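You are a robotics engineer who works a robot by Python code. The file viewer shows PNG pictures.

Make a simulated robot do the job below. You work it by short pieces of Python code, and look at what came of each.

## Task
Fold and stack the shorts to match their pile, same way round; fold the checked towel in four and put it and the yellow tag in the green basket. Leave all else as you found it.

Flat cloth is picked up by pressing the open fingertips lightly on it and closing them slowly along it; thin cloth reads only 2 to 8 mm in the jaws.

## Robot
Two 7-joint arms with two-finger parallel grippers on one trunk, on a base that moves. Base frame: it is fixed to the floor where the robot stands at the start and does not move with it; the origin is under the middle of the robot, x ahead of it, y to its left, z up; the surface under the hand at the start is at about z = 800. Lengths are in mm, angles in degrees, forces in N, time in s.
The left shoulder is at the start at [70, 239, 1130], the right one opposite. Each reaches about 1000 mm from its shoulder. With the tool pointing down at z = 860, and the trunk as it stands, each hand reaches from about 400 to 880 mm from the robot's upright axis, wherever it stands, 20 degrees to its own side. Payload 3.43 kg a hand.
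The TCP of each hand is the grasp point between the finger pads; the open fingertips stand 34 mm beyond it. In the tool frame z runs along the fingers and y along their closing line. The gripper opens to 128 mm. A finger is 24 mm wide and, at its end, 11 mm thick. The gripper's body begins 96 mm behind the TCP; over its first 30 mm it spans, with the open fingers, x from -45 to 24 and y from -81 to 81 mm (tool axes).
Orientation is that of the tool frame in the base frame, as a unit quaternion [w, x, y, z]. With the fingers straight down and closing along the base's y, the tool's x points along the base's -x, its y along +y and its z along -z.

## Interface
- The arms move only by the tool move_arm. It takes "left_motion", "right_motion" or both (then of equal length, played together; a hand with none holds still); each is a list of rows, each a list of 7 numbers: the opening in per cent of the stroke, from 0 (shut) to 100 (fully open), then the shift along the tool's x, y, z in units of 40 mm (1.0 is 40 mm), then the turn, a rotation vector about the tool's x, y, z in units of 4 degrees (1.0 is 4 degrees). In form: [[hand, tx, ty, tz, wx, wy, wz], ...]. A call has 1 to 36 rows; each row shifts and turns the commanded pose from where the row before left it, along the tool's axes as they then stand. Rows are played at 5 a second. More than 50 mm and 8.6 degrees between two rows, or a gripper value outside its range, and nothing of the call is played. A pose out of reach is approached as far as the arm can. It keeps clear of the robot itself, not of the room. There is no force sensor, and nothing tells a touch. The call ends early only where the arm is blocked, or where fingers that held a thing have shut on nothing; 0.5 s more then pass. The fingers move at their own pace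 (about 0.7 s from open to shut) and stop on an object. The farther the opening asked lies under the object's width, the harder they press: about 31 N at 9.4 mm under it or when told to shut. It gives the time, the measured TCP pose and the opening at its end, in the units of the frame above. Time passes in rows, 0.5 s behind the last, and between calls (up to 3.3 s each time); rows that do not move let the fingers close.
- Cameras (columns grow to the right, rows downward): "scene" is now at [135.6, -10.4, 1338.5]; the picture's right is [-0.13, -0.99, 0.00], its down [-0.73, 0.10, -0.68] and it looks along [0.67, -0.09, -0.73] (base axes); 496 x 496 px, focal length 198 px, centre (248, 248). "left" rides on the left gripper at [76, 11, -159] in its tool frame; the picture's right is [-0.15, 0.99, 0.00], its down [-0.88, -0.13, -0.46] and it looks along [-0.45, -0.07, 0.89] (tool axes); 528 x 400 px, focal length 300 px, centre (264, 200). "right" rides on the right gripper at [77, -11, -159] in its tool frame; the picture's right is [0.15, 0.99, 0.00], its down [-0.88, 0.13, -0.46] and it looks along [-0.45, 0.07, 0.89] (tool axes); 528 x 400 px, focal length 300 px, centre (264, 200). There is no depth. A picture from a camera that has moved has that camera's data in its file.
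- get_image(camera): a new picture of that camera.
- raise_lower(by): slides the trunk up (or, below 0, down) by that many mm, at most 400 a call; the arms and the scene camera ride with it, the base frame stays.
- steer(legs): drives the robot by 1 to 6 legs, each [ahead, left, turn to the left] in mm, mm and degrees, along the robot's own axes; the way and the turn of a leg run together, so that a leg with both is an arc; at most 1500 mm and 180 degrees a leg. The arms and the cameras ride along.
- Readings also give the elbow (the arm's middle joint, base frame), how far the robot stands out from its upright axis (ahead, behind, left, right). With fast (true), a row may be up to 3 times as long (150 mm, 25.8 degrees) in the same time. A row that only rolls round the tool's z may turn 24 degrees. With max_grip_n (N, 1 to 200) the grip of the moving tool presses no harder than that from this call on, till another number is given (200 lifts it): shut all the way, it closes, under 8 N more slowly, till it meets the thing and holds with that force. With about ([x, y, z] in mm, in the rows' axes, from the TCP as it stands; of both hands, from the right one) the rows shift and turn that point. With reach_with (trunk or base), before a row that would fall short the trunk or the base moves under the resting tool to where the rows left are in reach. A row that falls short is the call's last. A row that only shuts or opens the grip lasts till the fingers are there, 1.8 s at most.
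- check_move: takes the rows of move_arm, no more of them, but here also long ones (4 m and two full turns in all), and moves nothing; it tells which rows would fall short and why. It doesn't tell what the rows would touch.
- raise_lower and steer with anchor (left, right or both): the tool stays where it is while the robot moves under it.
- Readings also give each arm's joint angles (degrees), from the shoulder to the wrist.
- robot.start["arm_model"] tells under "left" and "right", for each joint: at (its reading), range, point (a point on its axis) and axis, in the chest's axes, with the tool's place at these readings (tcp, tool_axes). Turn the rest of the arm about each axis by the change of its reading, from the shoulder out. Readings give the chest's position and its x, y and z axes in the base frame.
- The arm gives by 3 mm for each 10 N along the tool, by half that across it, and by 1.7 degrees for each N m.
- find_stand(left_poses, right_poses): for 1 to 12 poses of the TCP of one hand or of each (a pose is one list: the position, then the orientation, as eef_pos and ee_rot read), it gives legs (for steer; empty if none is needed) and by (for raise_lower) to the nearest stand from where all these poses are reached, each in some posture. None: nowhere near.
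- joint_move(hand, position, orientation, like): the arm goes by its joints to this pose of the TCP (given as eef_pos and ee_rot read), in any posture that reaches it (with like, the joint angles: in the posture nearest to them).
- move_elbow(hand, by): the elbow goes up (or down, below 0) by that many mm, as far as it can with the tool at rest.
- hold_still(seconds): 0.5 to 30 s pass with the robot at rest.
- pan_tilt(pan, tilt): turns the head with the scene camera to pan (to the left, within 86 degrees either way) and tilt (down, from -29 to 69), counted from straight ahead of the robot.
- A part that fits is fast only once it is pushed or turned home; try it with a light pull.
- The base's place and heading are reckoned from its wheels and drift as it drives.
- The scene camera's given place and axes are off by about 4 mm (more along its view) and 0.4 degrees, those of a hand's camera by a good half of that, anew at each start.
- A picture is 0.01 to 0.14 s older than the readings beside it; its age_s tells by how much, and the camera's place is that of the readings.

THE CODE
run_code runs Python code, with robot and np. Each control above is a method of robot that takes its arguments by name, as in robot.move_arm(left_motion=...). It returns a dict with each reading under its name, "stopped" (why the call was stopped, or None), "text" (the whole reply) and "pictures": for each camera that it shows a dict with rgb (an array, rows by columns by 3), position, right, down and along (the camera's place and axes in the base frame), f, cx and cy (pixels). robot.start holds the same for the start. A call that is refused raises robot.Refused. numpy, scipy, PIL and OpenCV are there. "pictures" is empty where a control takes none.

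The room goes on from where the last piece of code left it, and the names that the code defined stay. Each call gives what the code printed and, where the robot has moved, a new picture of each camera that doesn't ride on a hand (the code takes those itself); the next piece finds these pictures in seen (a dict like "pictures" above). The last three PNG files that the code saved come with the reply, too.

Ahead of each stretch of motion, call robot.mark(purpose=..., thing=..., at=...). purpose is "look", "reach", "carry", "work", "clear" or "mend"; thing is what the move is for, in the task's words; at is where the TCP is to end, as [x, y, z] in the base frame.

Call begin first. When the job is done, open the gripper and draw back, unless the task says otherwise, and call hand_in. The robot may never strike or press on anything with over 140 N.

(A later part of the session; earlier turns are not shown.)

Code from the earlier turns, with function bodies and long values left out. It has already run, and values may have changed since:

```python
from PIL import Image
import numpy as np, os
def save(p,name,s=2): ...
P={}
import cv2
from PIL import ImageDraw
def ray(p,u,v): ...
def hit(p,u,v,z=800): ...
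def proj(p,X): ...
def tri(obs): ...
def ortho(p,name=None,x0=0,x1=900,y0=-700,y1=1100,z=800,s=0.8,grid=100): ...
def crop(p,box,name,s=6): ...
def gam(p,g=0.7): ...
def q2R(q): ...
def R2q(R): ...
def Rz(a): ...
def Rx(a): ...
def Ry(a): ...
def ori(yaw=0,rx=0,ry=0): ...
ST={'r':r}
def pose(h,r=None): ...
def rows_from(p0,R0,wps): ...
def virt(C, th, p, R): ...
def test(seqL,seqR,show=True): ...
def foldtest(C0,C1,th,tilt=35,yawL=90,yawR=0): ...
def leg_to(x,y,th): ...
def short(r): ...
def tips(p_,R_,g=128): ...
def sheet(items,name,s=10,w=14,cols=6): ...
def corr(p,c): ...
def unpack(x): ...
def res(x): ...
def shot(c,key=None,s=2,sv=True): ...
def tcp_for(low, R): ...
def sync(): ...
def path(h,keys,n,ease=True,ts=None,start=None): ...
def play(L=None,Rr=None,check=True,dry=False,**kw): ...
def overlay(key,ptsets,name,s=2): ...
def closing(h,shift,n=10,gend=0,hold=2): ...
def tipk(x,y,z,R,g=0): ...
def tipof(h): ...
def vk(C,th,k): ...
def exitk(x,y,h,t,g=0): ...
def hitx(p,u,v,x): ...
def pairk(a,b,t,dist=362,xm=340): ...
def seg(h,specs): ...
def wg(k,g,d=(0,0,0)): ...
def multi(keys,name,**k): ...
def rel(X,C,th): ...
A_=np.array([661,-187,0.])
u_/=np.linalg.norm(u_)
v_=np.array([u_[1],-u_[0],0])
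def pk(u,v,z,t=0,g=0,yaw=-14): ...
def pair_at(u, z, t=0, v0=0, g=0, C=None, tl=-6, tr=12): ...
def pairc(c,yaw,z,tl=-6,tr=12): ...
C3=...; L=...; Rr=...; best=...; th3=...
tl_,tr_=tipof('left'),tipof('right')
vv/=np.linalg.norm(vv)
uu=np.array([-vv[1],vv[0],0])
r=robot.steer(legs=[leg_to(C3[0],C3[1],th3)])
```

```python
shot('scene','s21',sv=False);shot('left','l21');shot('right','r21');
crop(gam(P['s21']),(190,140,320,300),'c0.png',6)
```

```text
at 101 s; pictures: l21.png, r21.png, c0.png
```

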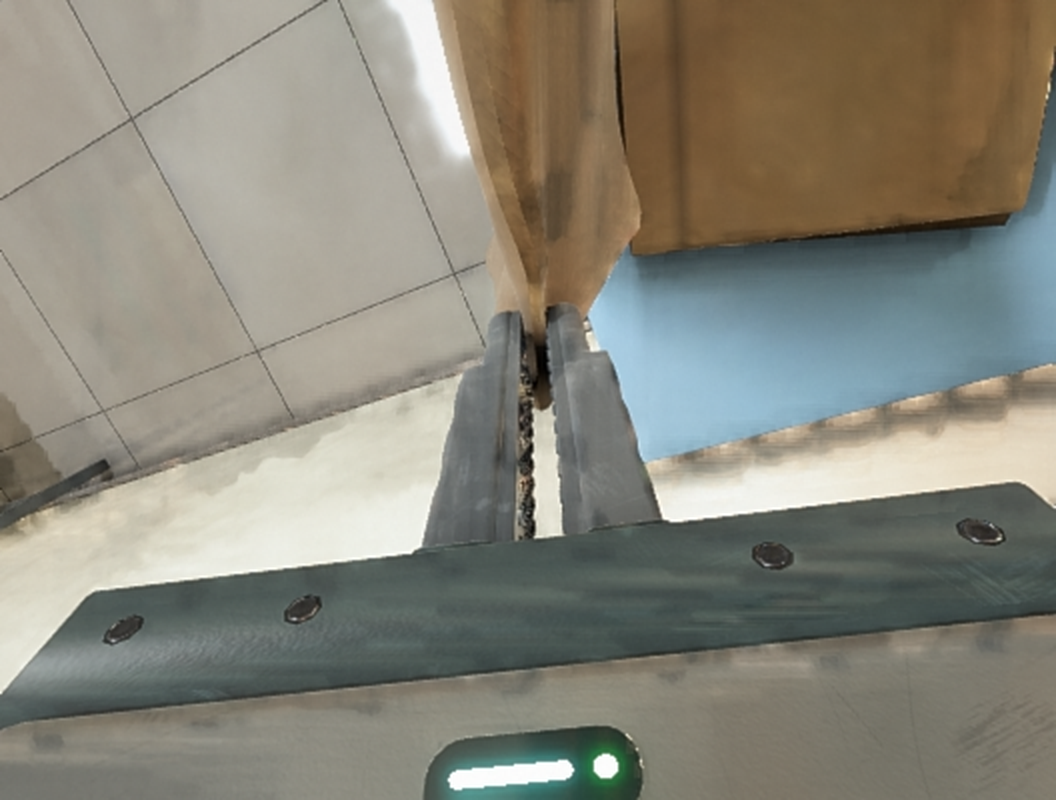

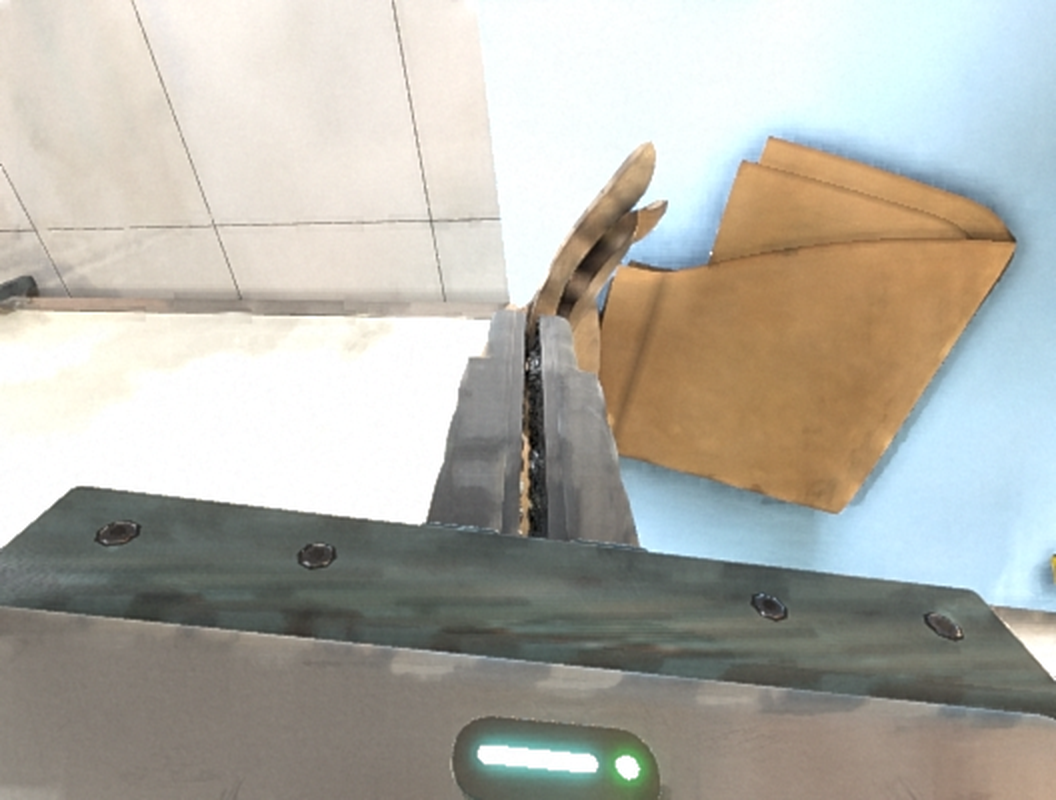

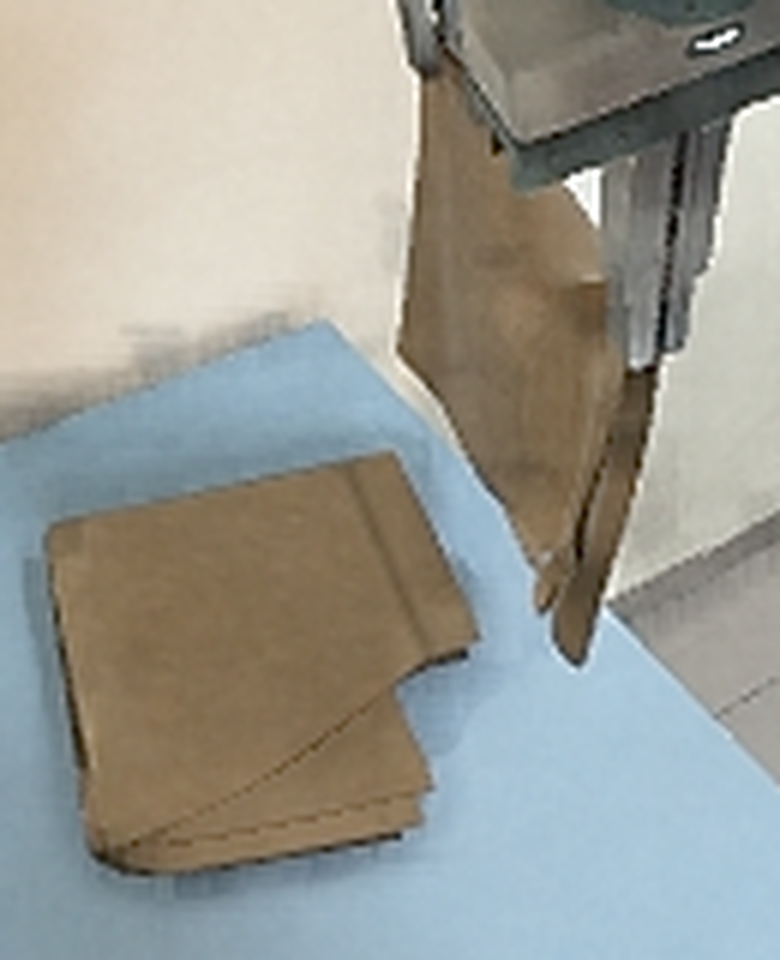

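```python
def cs(u,v,o=(190,140),s=6): return (o[0]+u/s,o[1]+v/s)
S=P['s21'];Lc=P['l21'];Rc=P['r21']
pts={'A':[(S,*cs(48,524)),(Lc,1020/2,211/2),(Rc,840/2,514/2)],'Wc':[(S,*cs(395,451)),(Lc,634/2,255/2)],'Wo':[(S,*cs(481,638)),(Rc,619/2,266/2)],'B':[(S,*cs(88,845)),(Rc,1016/2,241/2)],'H1':[(S,*cs(435,790)),(Rc,743/2,161/2)],'H2':[(S,*cs(423,825)),(Rc,769/2,137/2)],
'low outer':[(S,*cs(582,667)),(Rc,650/2,142/2)],'up outer':[(S,*cs(541,617)),(Rc,667/2,201/2)],'inner':[(S,*cs(398,350)),(Lc,641/2,222/2)]}
def uvz(X): d=np.array(X)-A_; return np.array([d@u_,d@v_,X[2]])
for n in pts:
    Xp,e=tri(pts[n]);print(n,Xp,'uvz',uvz(Xp),e)
print('tips',uvz(tipof('left')),uvz(tipof('right')))
```

```text
A [ 660.27 -186.85  830.25] uvz [  0.03   0.74 830.25] [array([0.1, 0.2]), array([ 4. , -0.6]), array([-2.2, -0.4])]
Wc [ 601.09 -444.27  823.39] uvz [264.11  -4.75 823.39] [array([0.2, 0. ]), array([0.6, 0.1])]
Wo [ 416.57 -393.78  827.29] uvz [260.23 186.5  827.29] [array([0.1, 0.1]), array([0.1, 0.2])]
B [ 404.96 -111.01  823.11] uvz [-11.13 266.84 823.11] [array([1.6, 1.4]), array([1.9, 4.9])]
H1 [ 337.99 -304.79  822.23] uvz [193.13 284.45 822.23] [array([-0.,  0.]), array([-0., -0.])]
H2 [ 324.09 -287.88  815.31] uvz [180.13 302.05 815.31] [array([0.1, 0.1]), array([0.2, 0.3])]
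low outer [ 300.55 -364.54  949.58] uvz [260.22 306.15 949.58] [array([-0.1, -0. ]), array([-0.1, -0.1])]
up outer [ 326.49 -353.61  971.22] uvz [243.29 283.67 971.22] [array([-0.1, -0.1]), array([-0.2, -0.4])]
inner [ 569.   -422.24  949.69] uvz [250.58  31.74 949.69] [array([0.2, 0. ]), array([0.5, 0.1])]
tips [ 276.51   12.35 1125.13] [ 278.48  265.79 1126.71]
at 101 s; pictures: none, as the robot has not moved
```

```python
spec=[(312,1085,18),(300,1045,18),(262,1003,18),(205,984,18),(120,910,20),(70,868,23)]
K=[pair_at(u,z,t,17,tr=6) for u,z,t in spec]
L=path('left',[k[0] for k in K],26);Rr=path('right',[k[1] for k in K],26,ts=None)
ts=np.cumsum([50,42,57,60,112,65])
L=path('left',[k[0] for k in K],26,ts=ts);Rr=path('right',[k[1] for k in K],26,ts=ts)
robot.mark(purpose="carry",thing="shorts",at=Rr[-1][0].tolist())
r=play(L,Rr)
if r:
    shot('scene','s22',sv=False);crop(gam(P['s22']),(170,180,310,320),'c0.png',7);shot('left','l22');shot('right','r22');
```

```text
left_motion 26 max step mm 20.5 deg 1.7
right_motion 26 max step mm 20.5 deg 1.7
stopped: None t 107.2
left [ 633.6 -239.1  898.6] err [-0.49 -0.32 -0.52] rot err [0.43 0.16 0.23] gap 7.0 elbow [549.0, 157.0, 1137.0]
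right [ 382.9 -177.5  897.9] err [ 0.07 -2.02 -1.23] rot err [-0.03 -0.08 -0.02] gap 3.4 elbow [254.0, -379.0, 1221.0]
at 107 s; pictures: scene, c0.png, l22.png, r22.png
```

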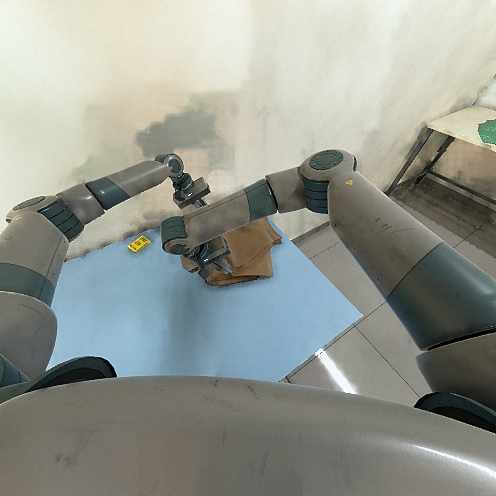

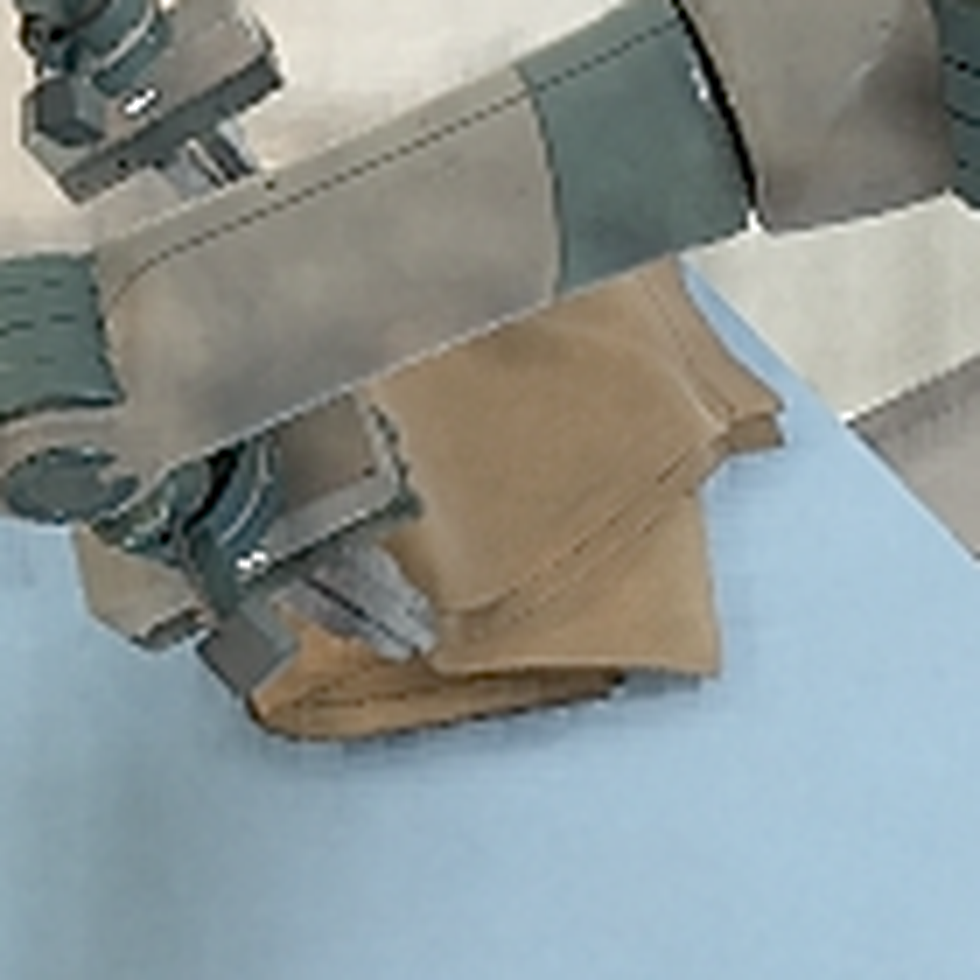

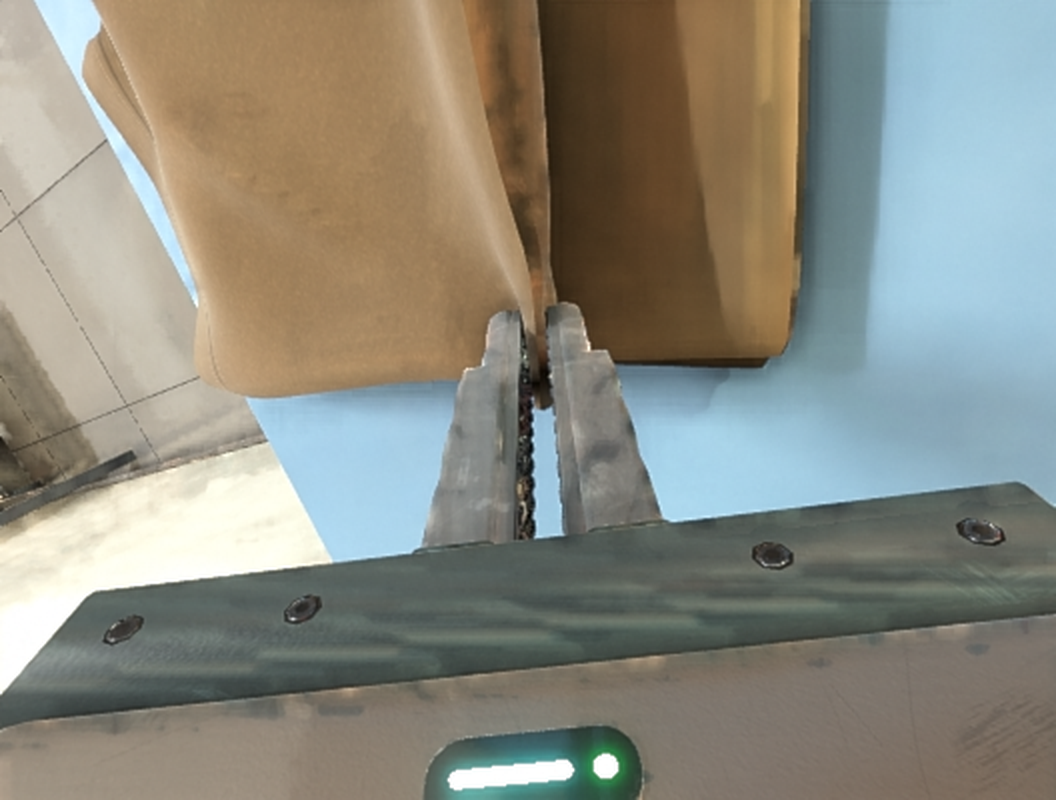

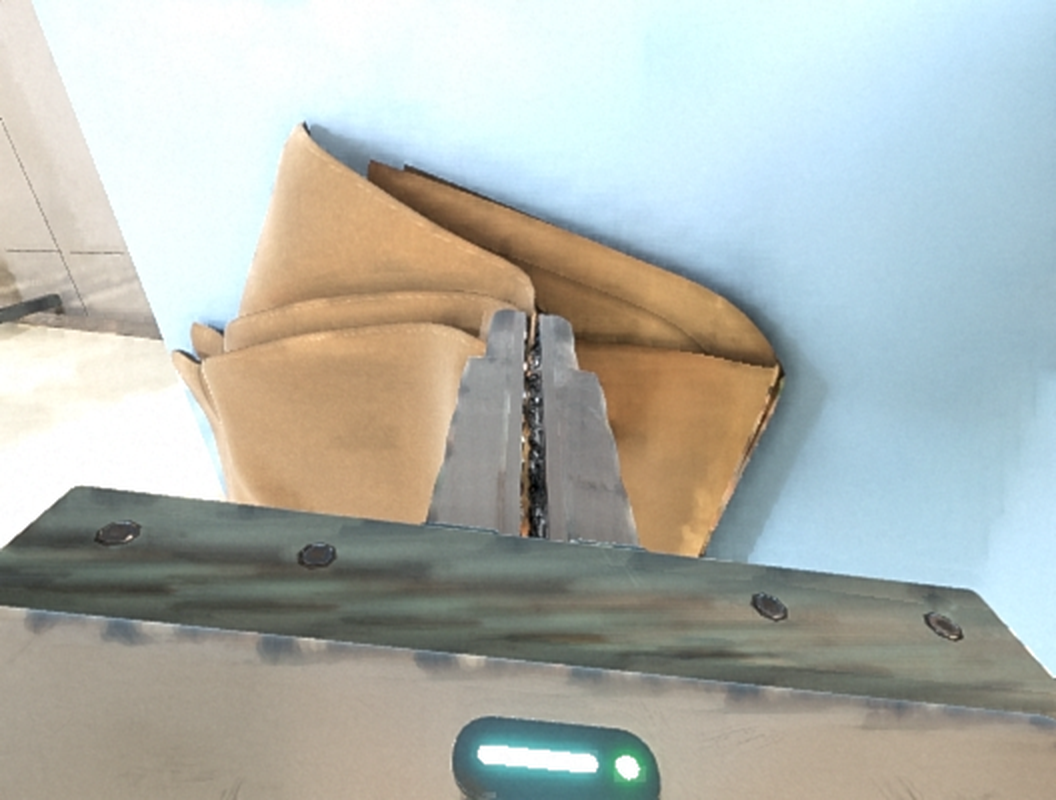

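```python
PILE=np.array([[660.3,-186.9,828],[600.5,-444.3,828],[416.6,-393.8,828],[422,-355,828],[398,-200,828],[400,-116,828]])
PLEG=np.array([[338,-304.8,822],[324,-287.9,815]])
def ortho_uv(p,z,s=1.6,u0=-60,u1=350,v0=-50,v1=350):
    us=u0+np.arange(int((u1-u0)*s))/s;vs=v0+np.arange(int((v1-v0)*s))/s
    Vv,U=np.meshgrid(vs,us,indexing='ij');W=A_+U[...,None]*u_+Vv[...,None]*v_+[0,0,z]
    uv=proj(p,W).astype(np.float32);uv[((W-p['position'])@p['along'])<=1]=-10
    I=Image.fromarray(cv2.remap(p['rgb'],uv[...,0]-.5,uv[...,1]-.5,cv2.INTER_CUBIC));D=ImageDraw.Draw(I,'RGBA')
    for a in range(-50,351,50):
        D.line([((a-u0)*s,0),((a-u0)*s,I.height)],fill=(255,255,255,60));D.text(((a-u0)*s+2,2),str(a),fill=(255,0,0))
        D.line([(0,(a-v0)*s),(I.width,(a-v0)*s)],fill=(255,255,255,60));D.text((2,(a-v0)*s),str(a),fill=(255,0,0))
    q=[((uvz(X)[0]-u0)*s,(uvz(X)[1]-v0)*s) for X in PILE];D.line(q+q[:1],fill=(255,0,255,200))
    for X in PLEG:
        a,b=(uvz(X)[0]-u0)*s,(uvz(X)[1]-v0)*s;D.ellipse([a-3,b-3,a+3,b+3],outline=(255,0,255))
    return I
def multi_uv(keys,name,z):
    ims=[ortho_uv(gam(P[q],0.85),z) for q in keys];a=ims[0]
    I=Image.new('RGB',(a.width*len(ims),a.height));[I.paste(m,(i*a.width,0)) for i,m in enumerate(ims)];I.save(name)
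multi_uv(['s22','l22','r22'],'o.png',832)
S=P['s22'];o=(170,180)
for n,ob in {'hem':[(S,*cs(720,677,o,7)),(P['r22'],304/2,123/2)],'w low':[(S,*cs(786,442,o,7)),(P['r22'],193/2,323/2)],'w up':[(S,*cs(785,408,o,7)),(P['r22'],173/2,351/2)]}.items():
    Xp,e=tri(ob);print(n,uvz(Xp),e)
```

```text
hem [226.45 304.44 799.48] [array([0. , 0.2]), array([-0.4,  0.7])]
w low [322.7  166.62 800.85] [array([0.1, 0.1]), array([-0.1,  0.4])]
w up [325.99 151.88 815.47] [array([ 0., -0.]), array([ 0.1, -0.1])]
at 107 s; pictures: o.png
```

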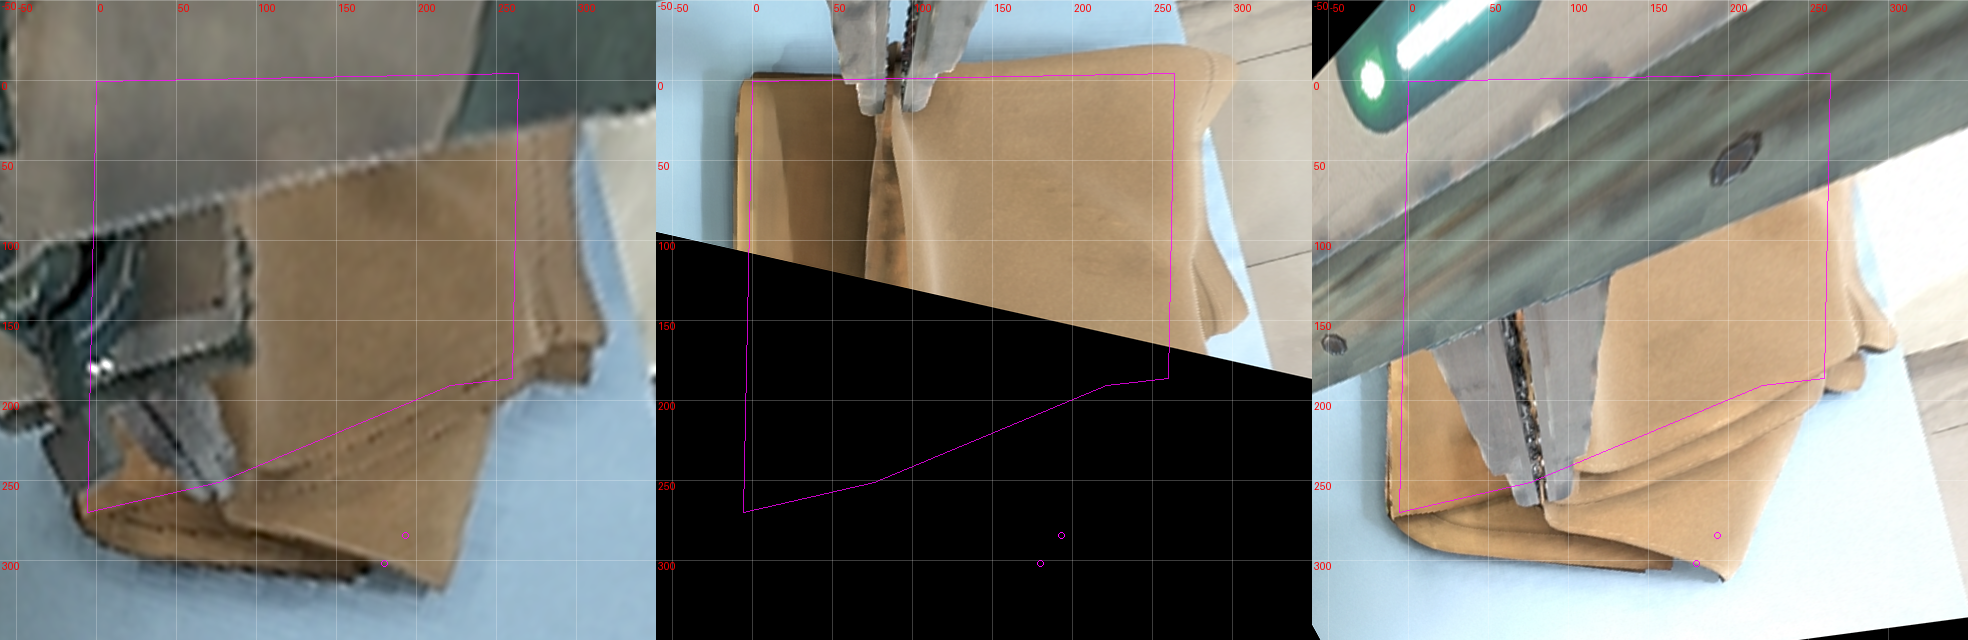

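```python
def pair2(ul,ur,z,t,v0,g=0,tl=-4,tr=4):
    a=pair_at(ul,z,t,v0,g,tl=tl,tr=tr)[0];b=pair_at(ur,z,t,v0,g,tl=tl,tr=tr)[1];return a,b
K=[pair2(40,36,858,24,23),pair2(17,10,848,25,23)]
L=path('left',[k[0] for k in K],7);Rr=path('right',[k[1] for k in K],7)
robot.mark(purpose="carry",thing="shorts",at=Rr[-1][0].tolist())
r=play(L,Rr)
if r:
    shot('scene','s23',sv=False);shot('left','l23');shot('right','r23');multi_uv(['s23','l23','r23'],'o.png',834)
```

```text
left_motion 7 max step mm 10.9 deg 0.7
right_motion 7 max step mm 12.1 deg 0.7
stopped: None t 109.0
left [ 639.5 -185.1  879.3] err [-0.85 -0.56  0.56] rot err [0.1  0.18 0.11] gap 7.3 elbow [541.0, 217.0, 1127.0]
right [ 392.9 -117.   878.4] err [-0.19 -1.96 -0.34] rot err [-0.46  0.21  0.1 ] gap 3.4 elbow [271.0, -309.0, 1201.0]
at 109 s; pictures: scene, l23.png, r23.png, o.png
```

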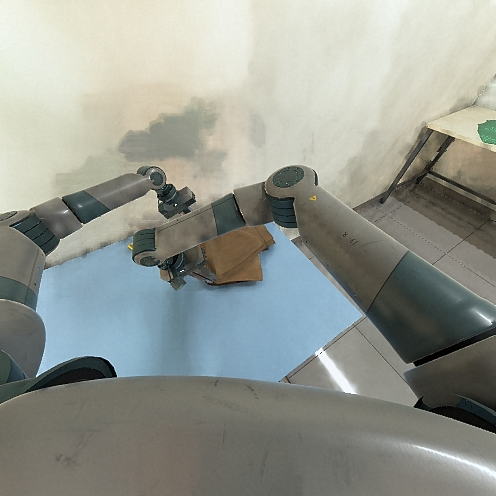

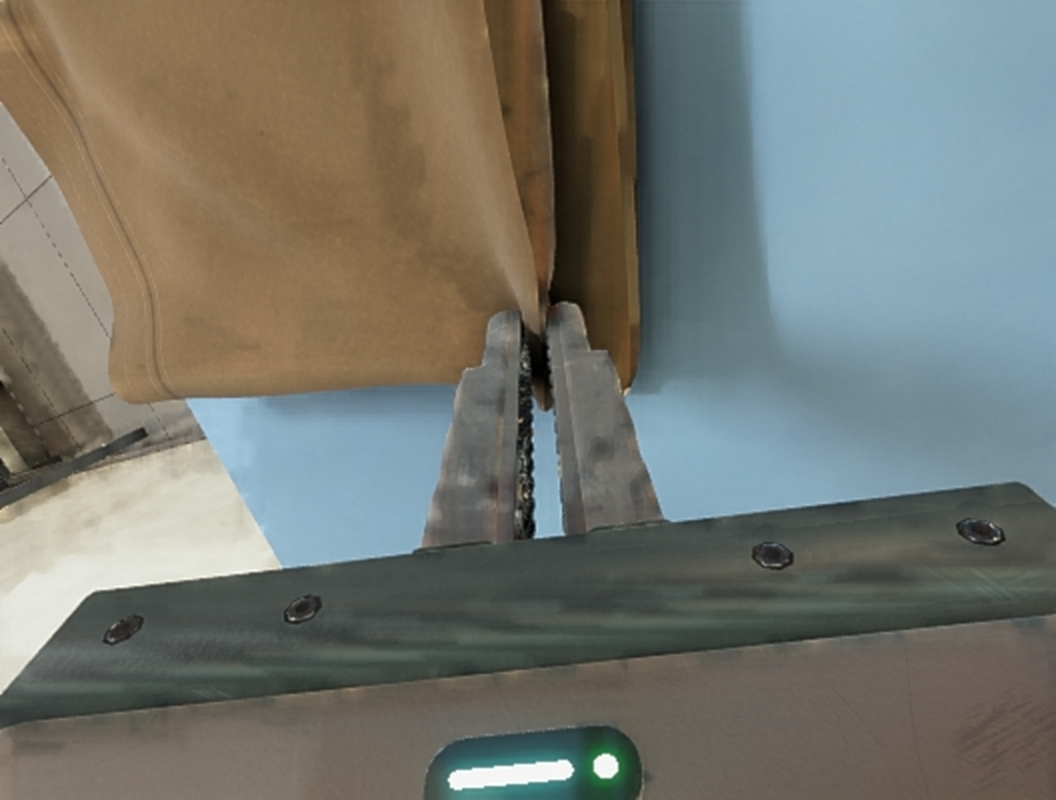

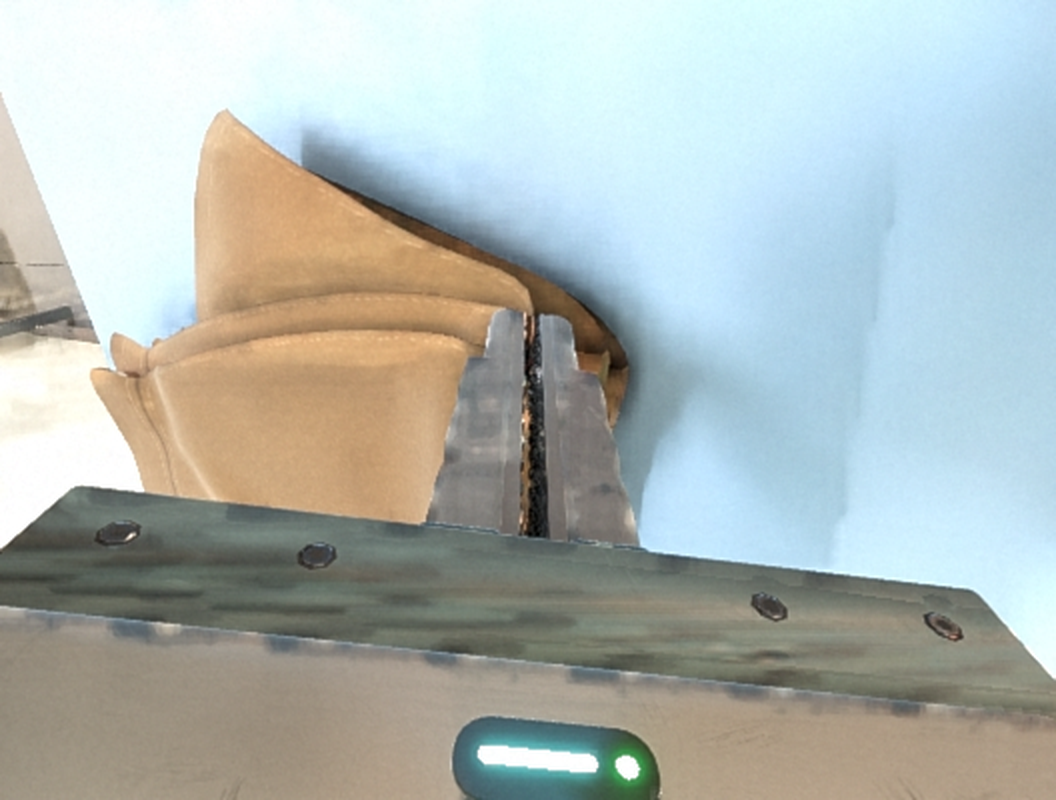

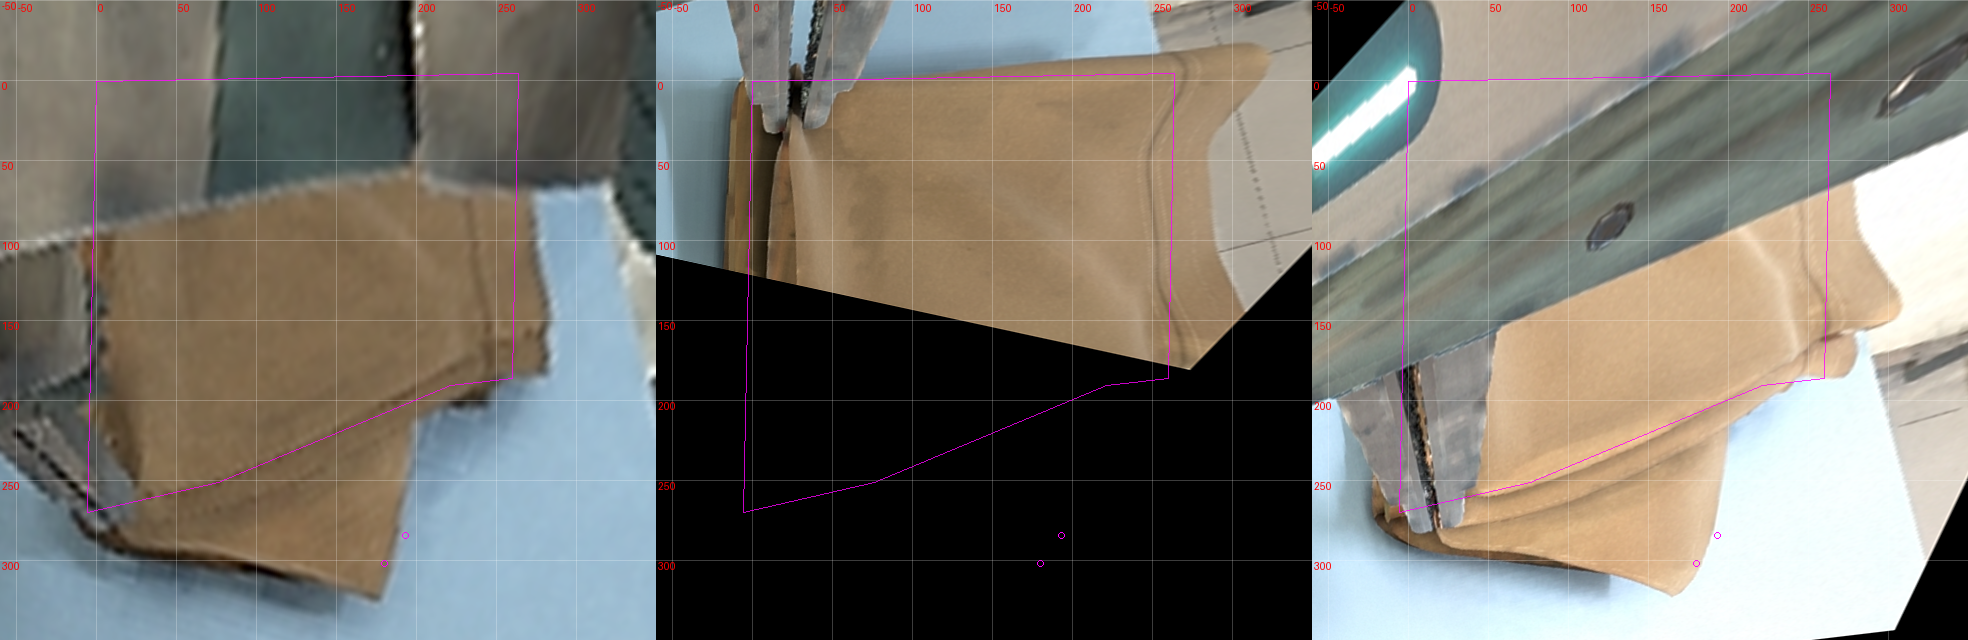

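```python
k1=pair2(13,7,843,25,22)
k2=pair2(10,4,846,25,22,g=36)
k3=pair2(-12,-18,862,22,22,g=40);k4=pair2(-30,-30,930,5,22,g=50)
L=seg('left',[([k1[0]],2),([k2[0]],3,dict(ease=False))]);Rr=seg('right',[([k1[1]],2),([k2[1]],3,dict(ease=False))])
L2=path('left',[k3[0],k4[0]],7,start=L[-1]);R2=path('right',[k3[1],k4[1]],7,start=Rr[-1])
tx=test(L+L2,Rr+R2)['text']
if 'every row' in tx:
    robot.mark(purpose="clear",thing="shorts",at=R2[-1][0].tolist())
    r=play(L+L2,Rr+R2)
    shot('scene','s24',sv=False);shot('left','l24');shot('right','r24');multi_uv(['s24','l24','r24'],'o.png',836)
```

```text
every row is in reach
left_motion 12 max step mm 17.7 deg 4.4
right_motion 12 max step mm 17.6 deg 4.4
stopped: None t 112.9
left [ 648.8 -149.8  962.6] err [-1.22  0.45 -1.19] rot err [-0.22  0.03  0.13] gap 48.7 elbow [558.0, 189.0, 1191.0]
right [400.7 -89.  963.5] err [-0.35 -1.47 -0.29] rot err [-0.08 -0.19  0.12] gap 48.2 elbow [256.0, -375.0, 1233.0]
at 113 s; pictures: scene, l24.png, r24.png, o.png
```

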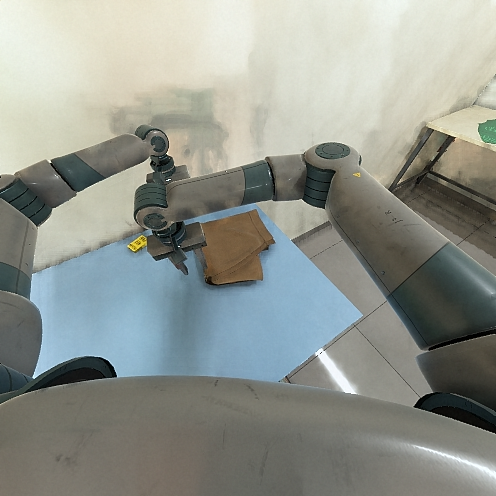

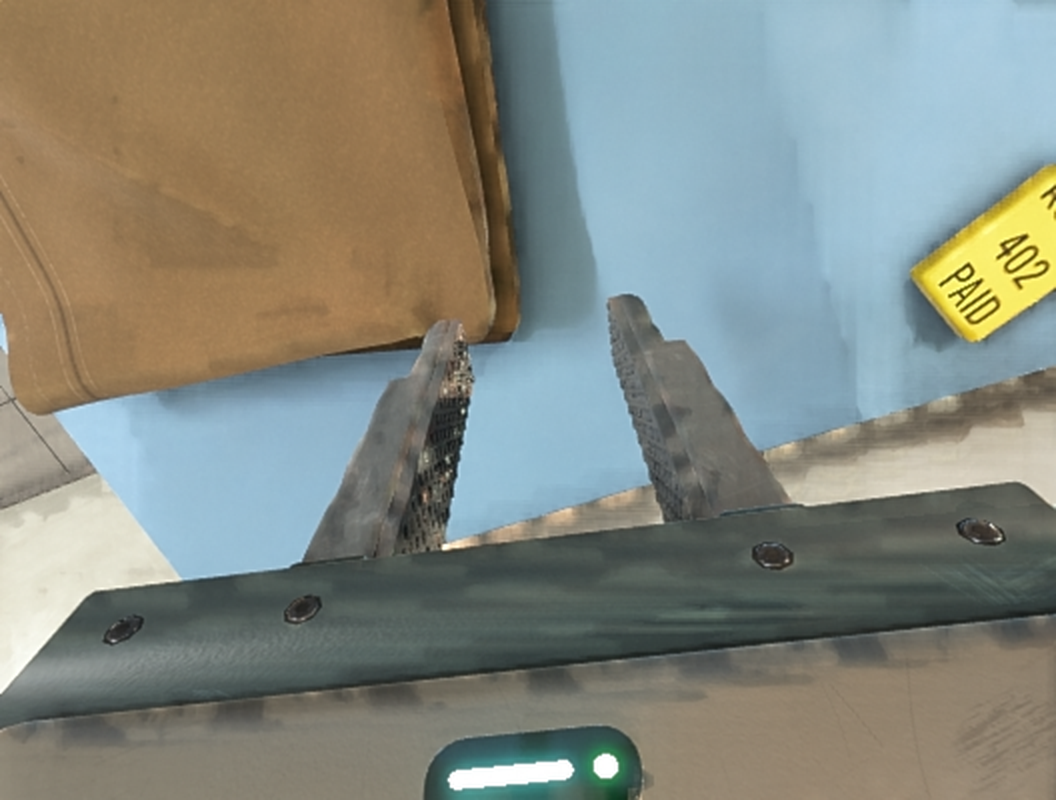

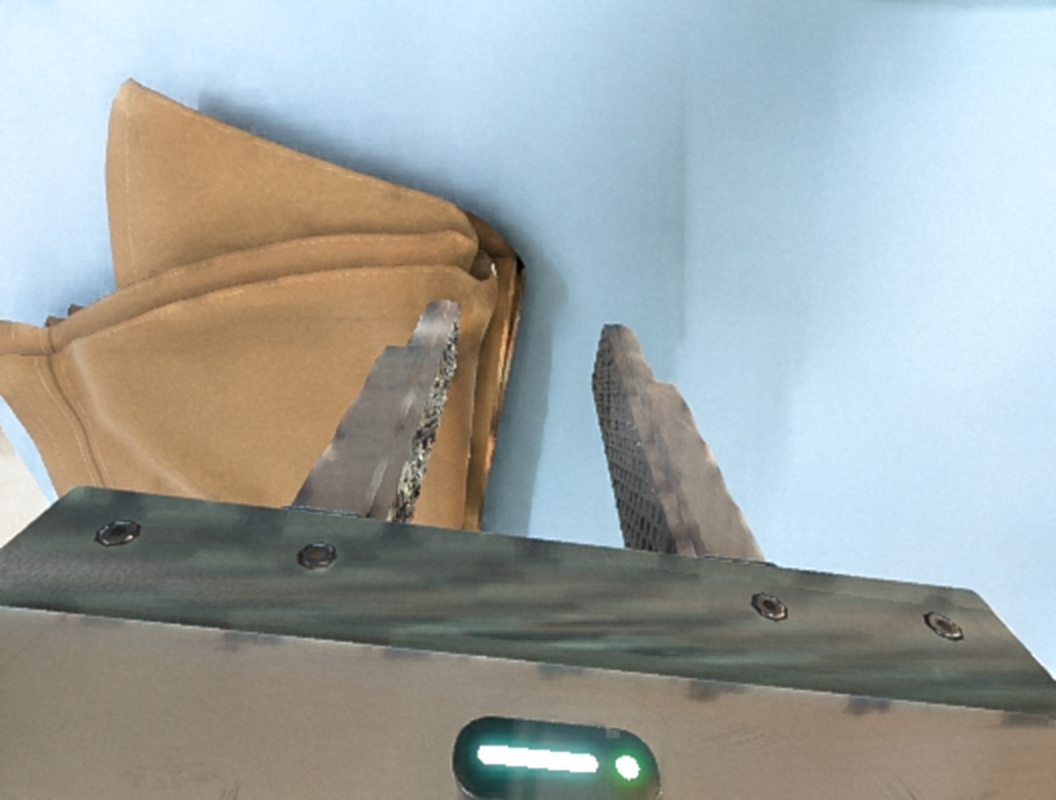

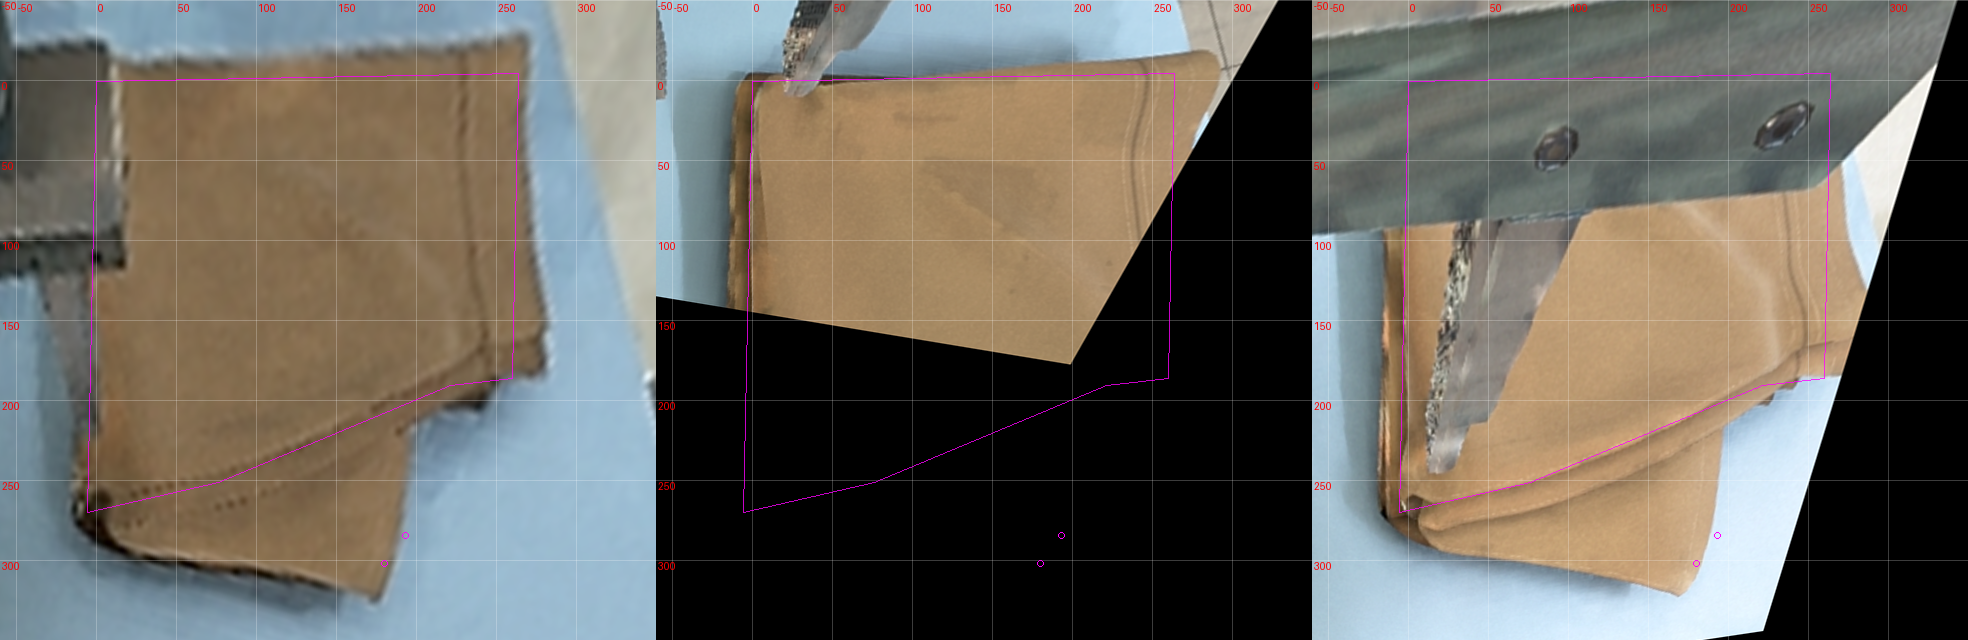

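```python
crop(gam(P['s24']),(185,195,290,300),'c0.png',9)
crop(P['s2c'],(160,172,230,246),'c1.png',12)
a=crop(P['s18'],(45,255,120,335),'c2.png',8);b=crop(P['s7'],(145,142,205,198),'c2.png',11)
I=Image.new('RGB',(a.width+b.width,max(a.height,b.height)));I.paste(a,(0,0));I.paste(b,(a.width,0));I.save('c2.png')
```

```text
at 113 s; pictures: c0.png, c1.png, c2.png
```

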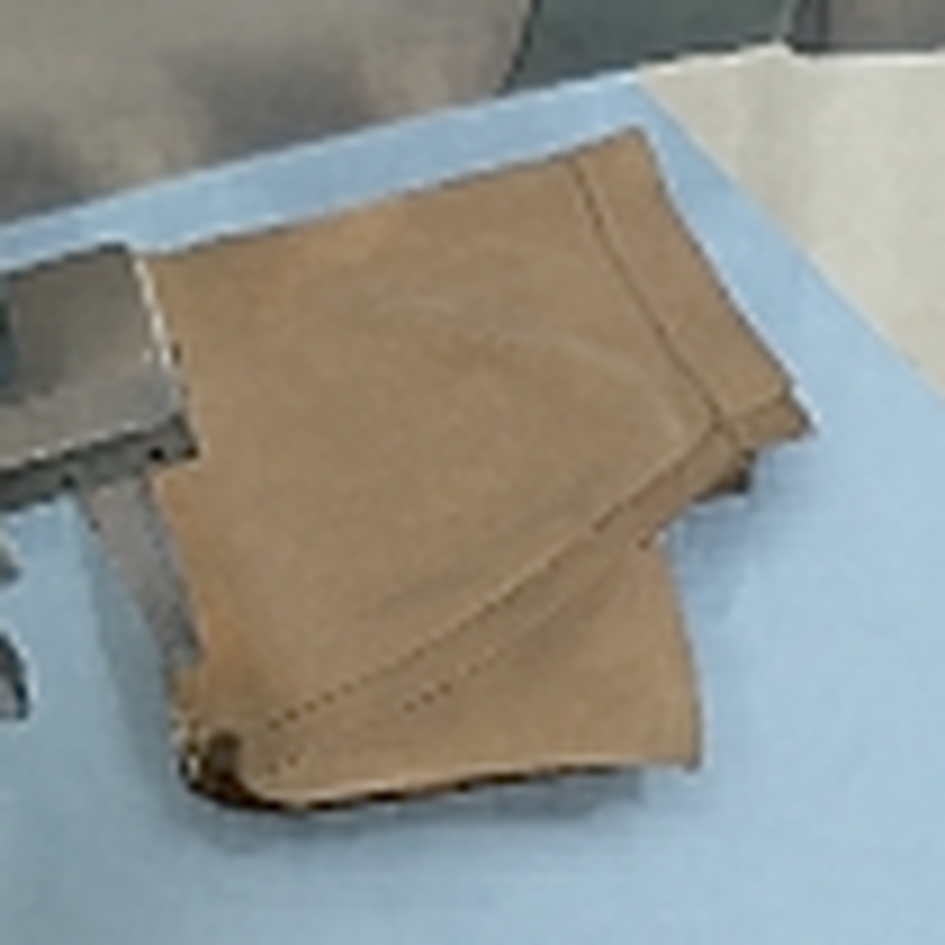

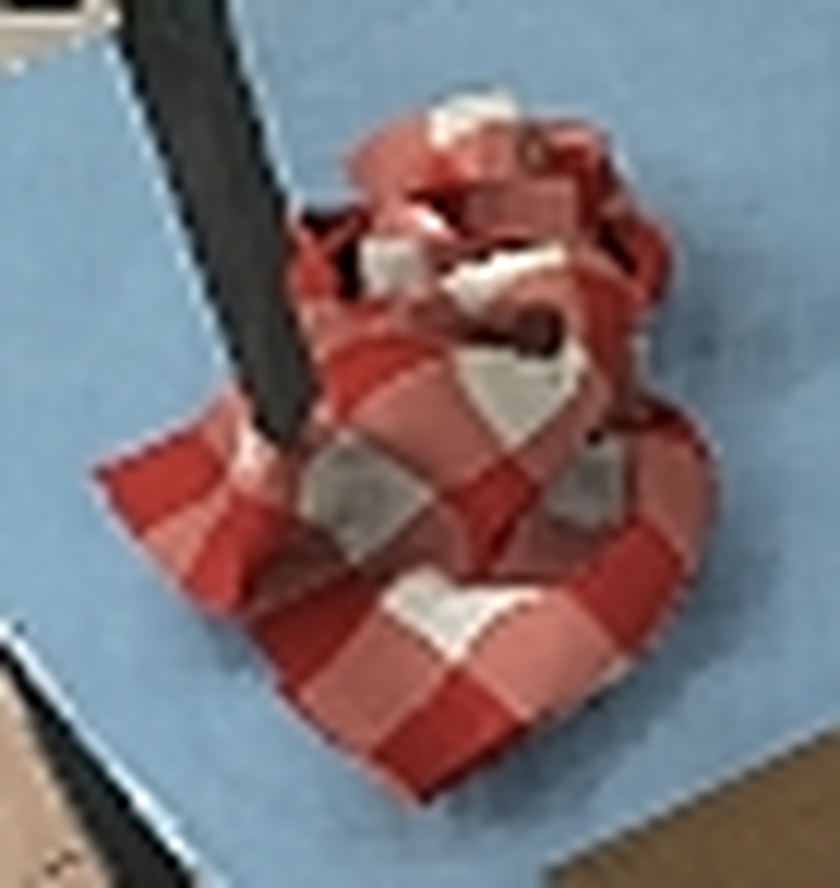

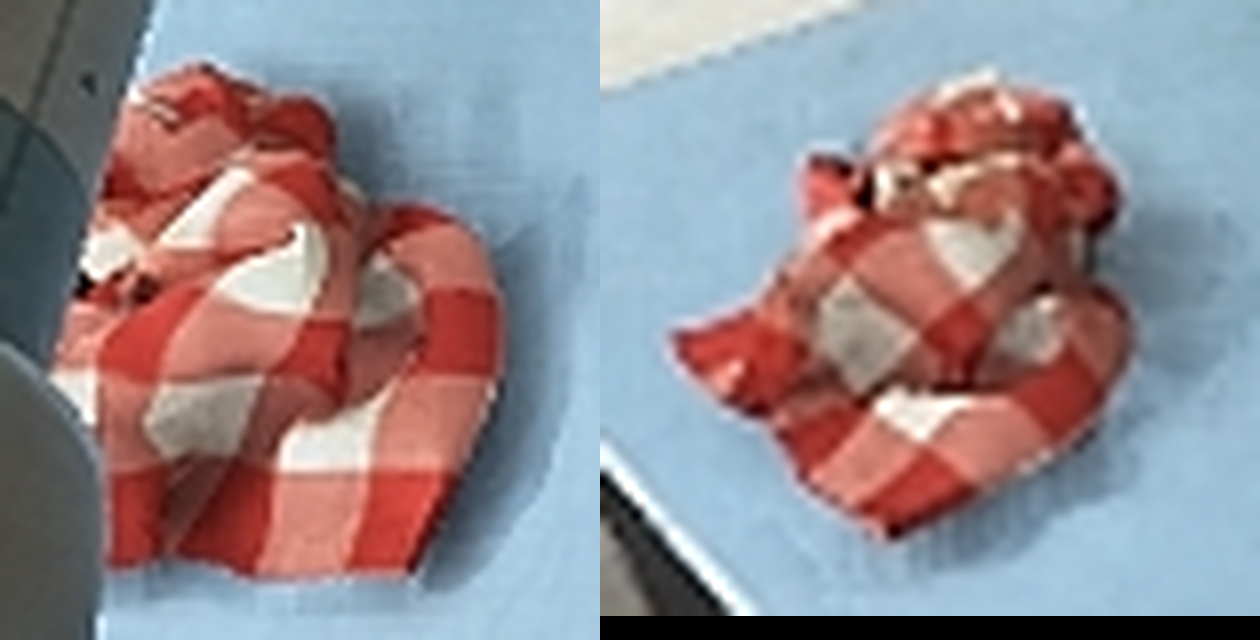

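```python
robot.mark(purpose="reach",thing="checked towel",at=[100,960,963])
r=robot.steer(legs=[leg_to(-330,750,0)]);ST['r']=r;short(r);sync()
shot('scene','s25');shot('left','l25');shot('right','r25')
```

```text
stopped None | time_s 117.3 | left_eef_pos [324.7, 1047.6, 962.3] | left_ee_rot [-0.025, -0.201, 0.978, -0.051] | left_finger_gap 48.7 | right_eef_pos [90.3, 946.5, 963.1] | right_ee_rot [0.045, -0.204, 0.977, -0.035] | right_finger_gap 48.2 | robot x, y, heading [-332.1, 734.2, 1.2] | chest position [-328.3, 738.4, 1245.7] | left_elbow [47.0, 1263.0, 1190.0] | right_elbow [148.0, 632.0, 1232.0] |
at 117 s; pictures: scene, s25.png, l25.png, r25.png
```

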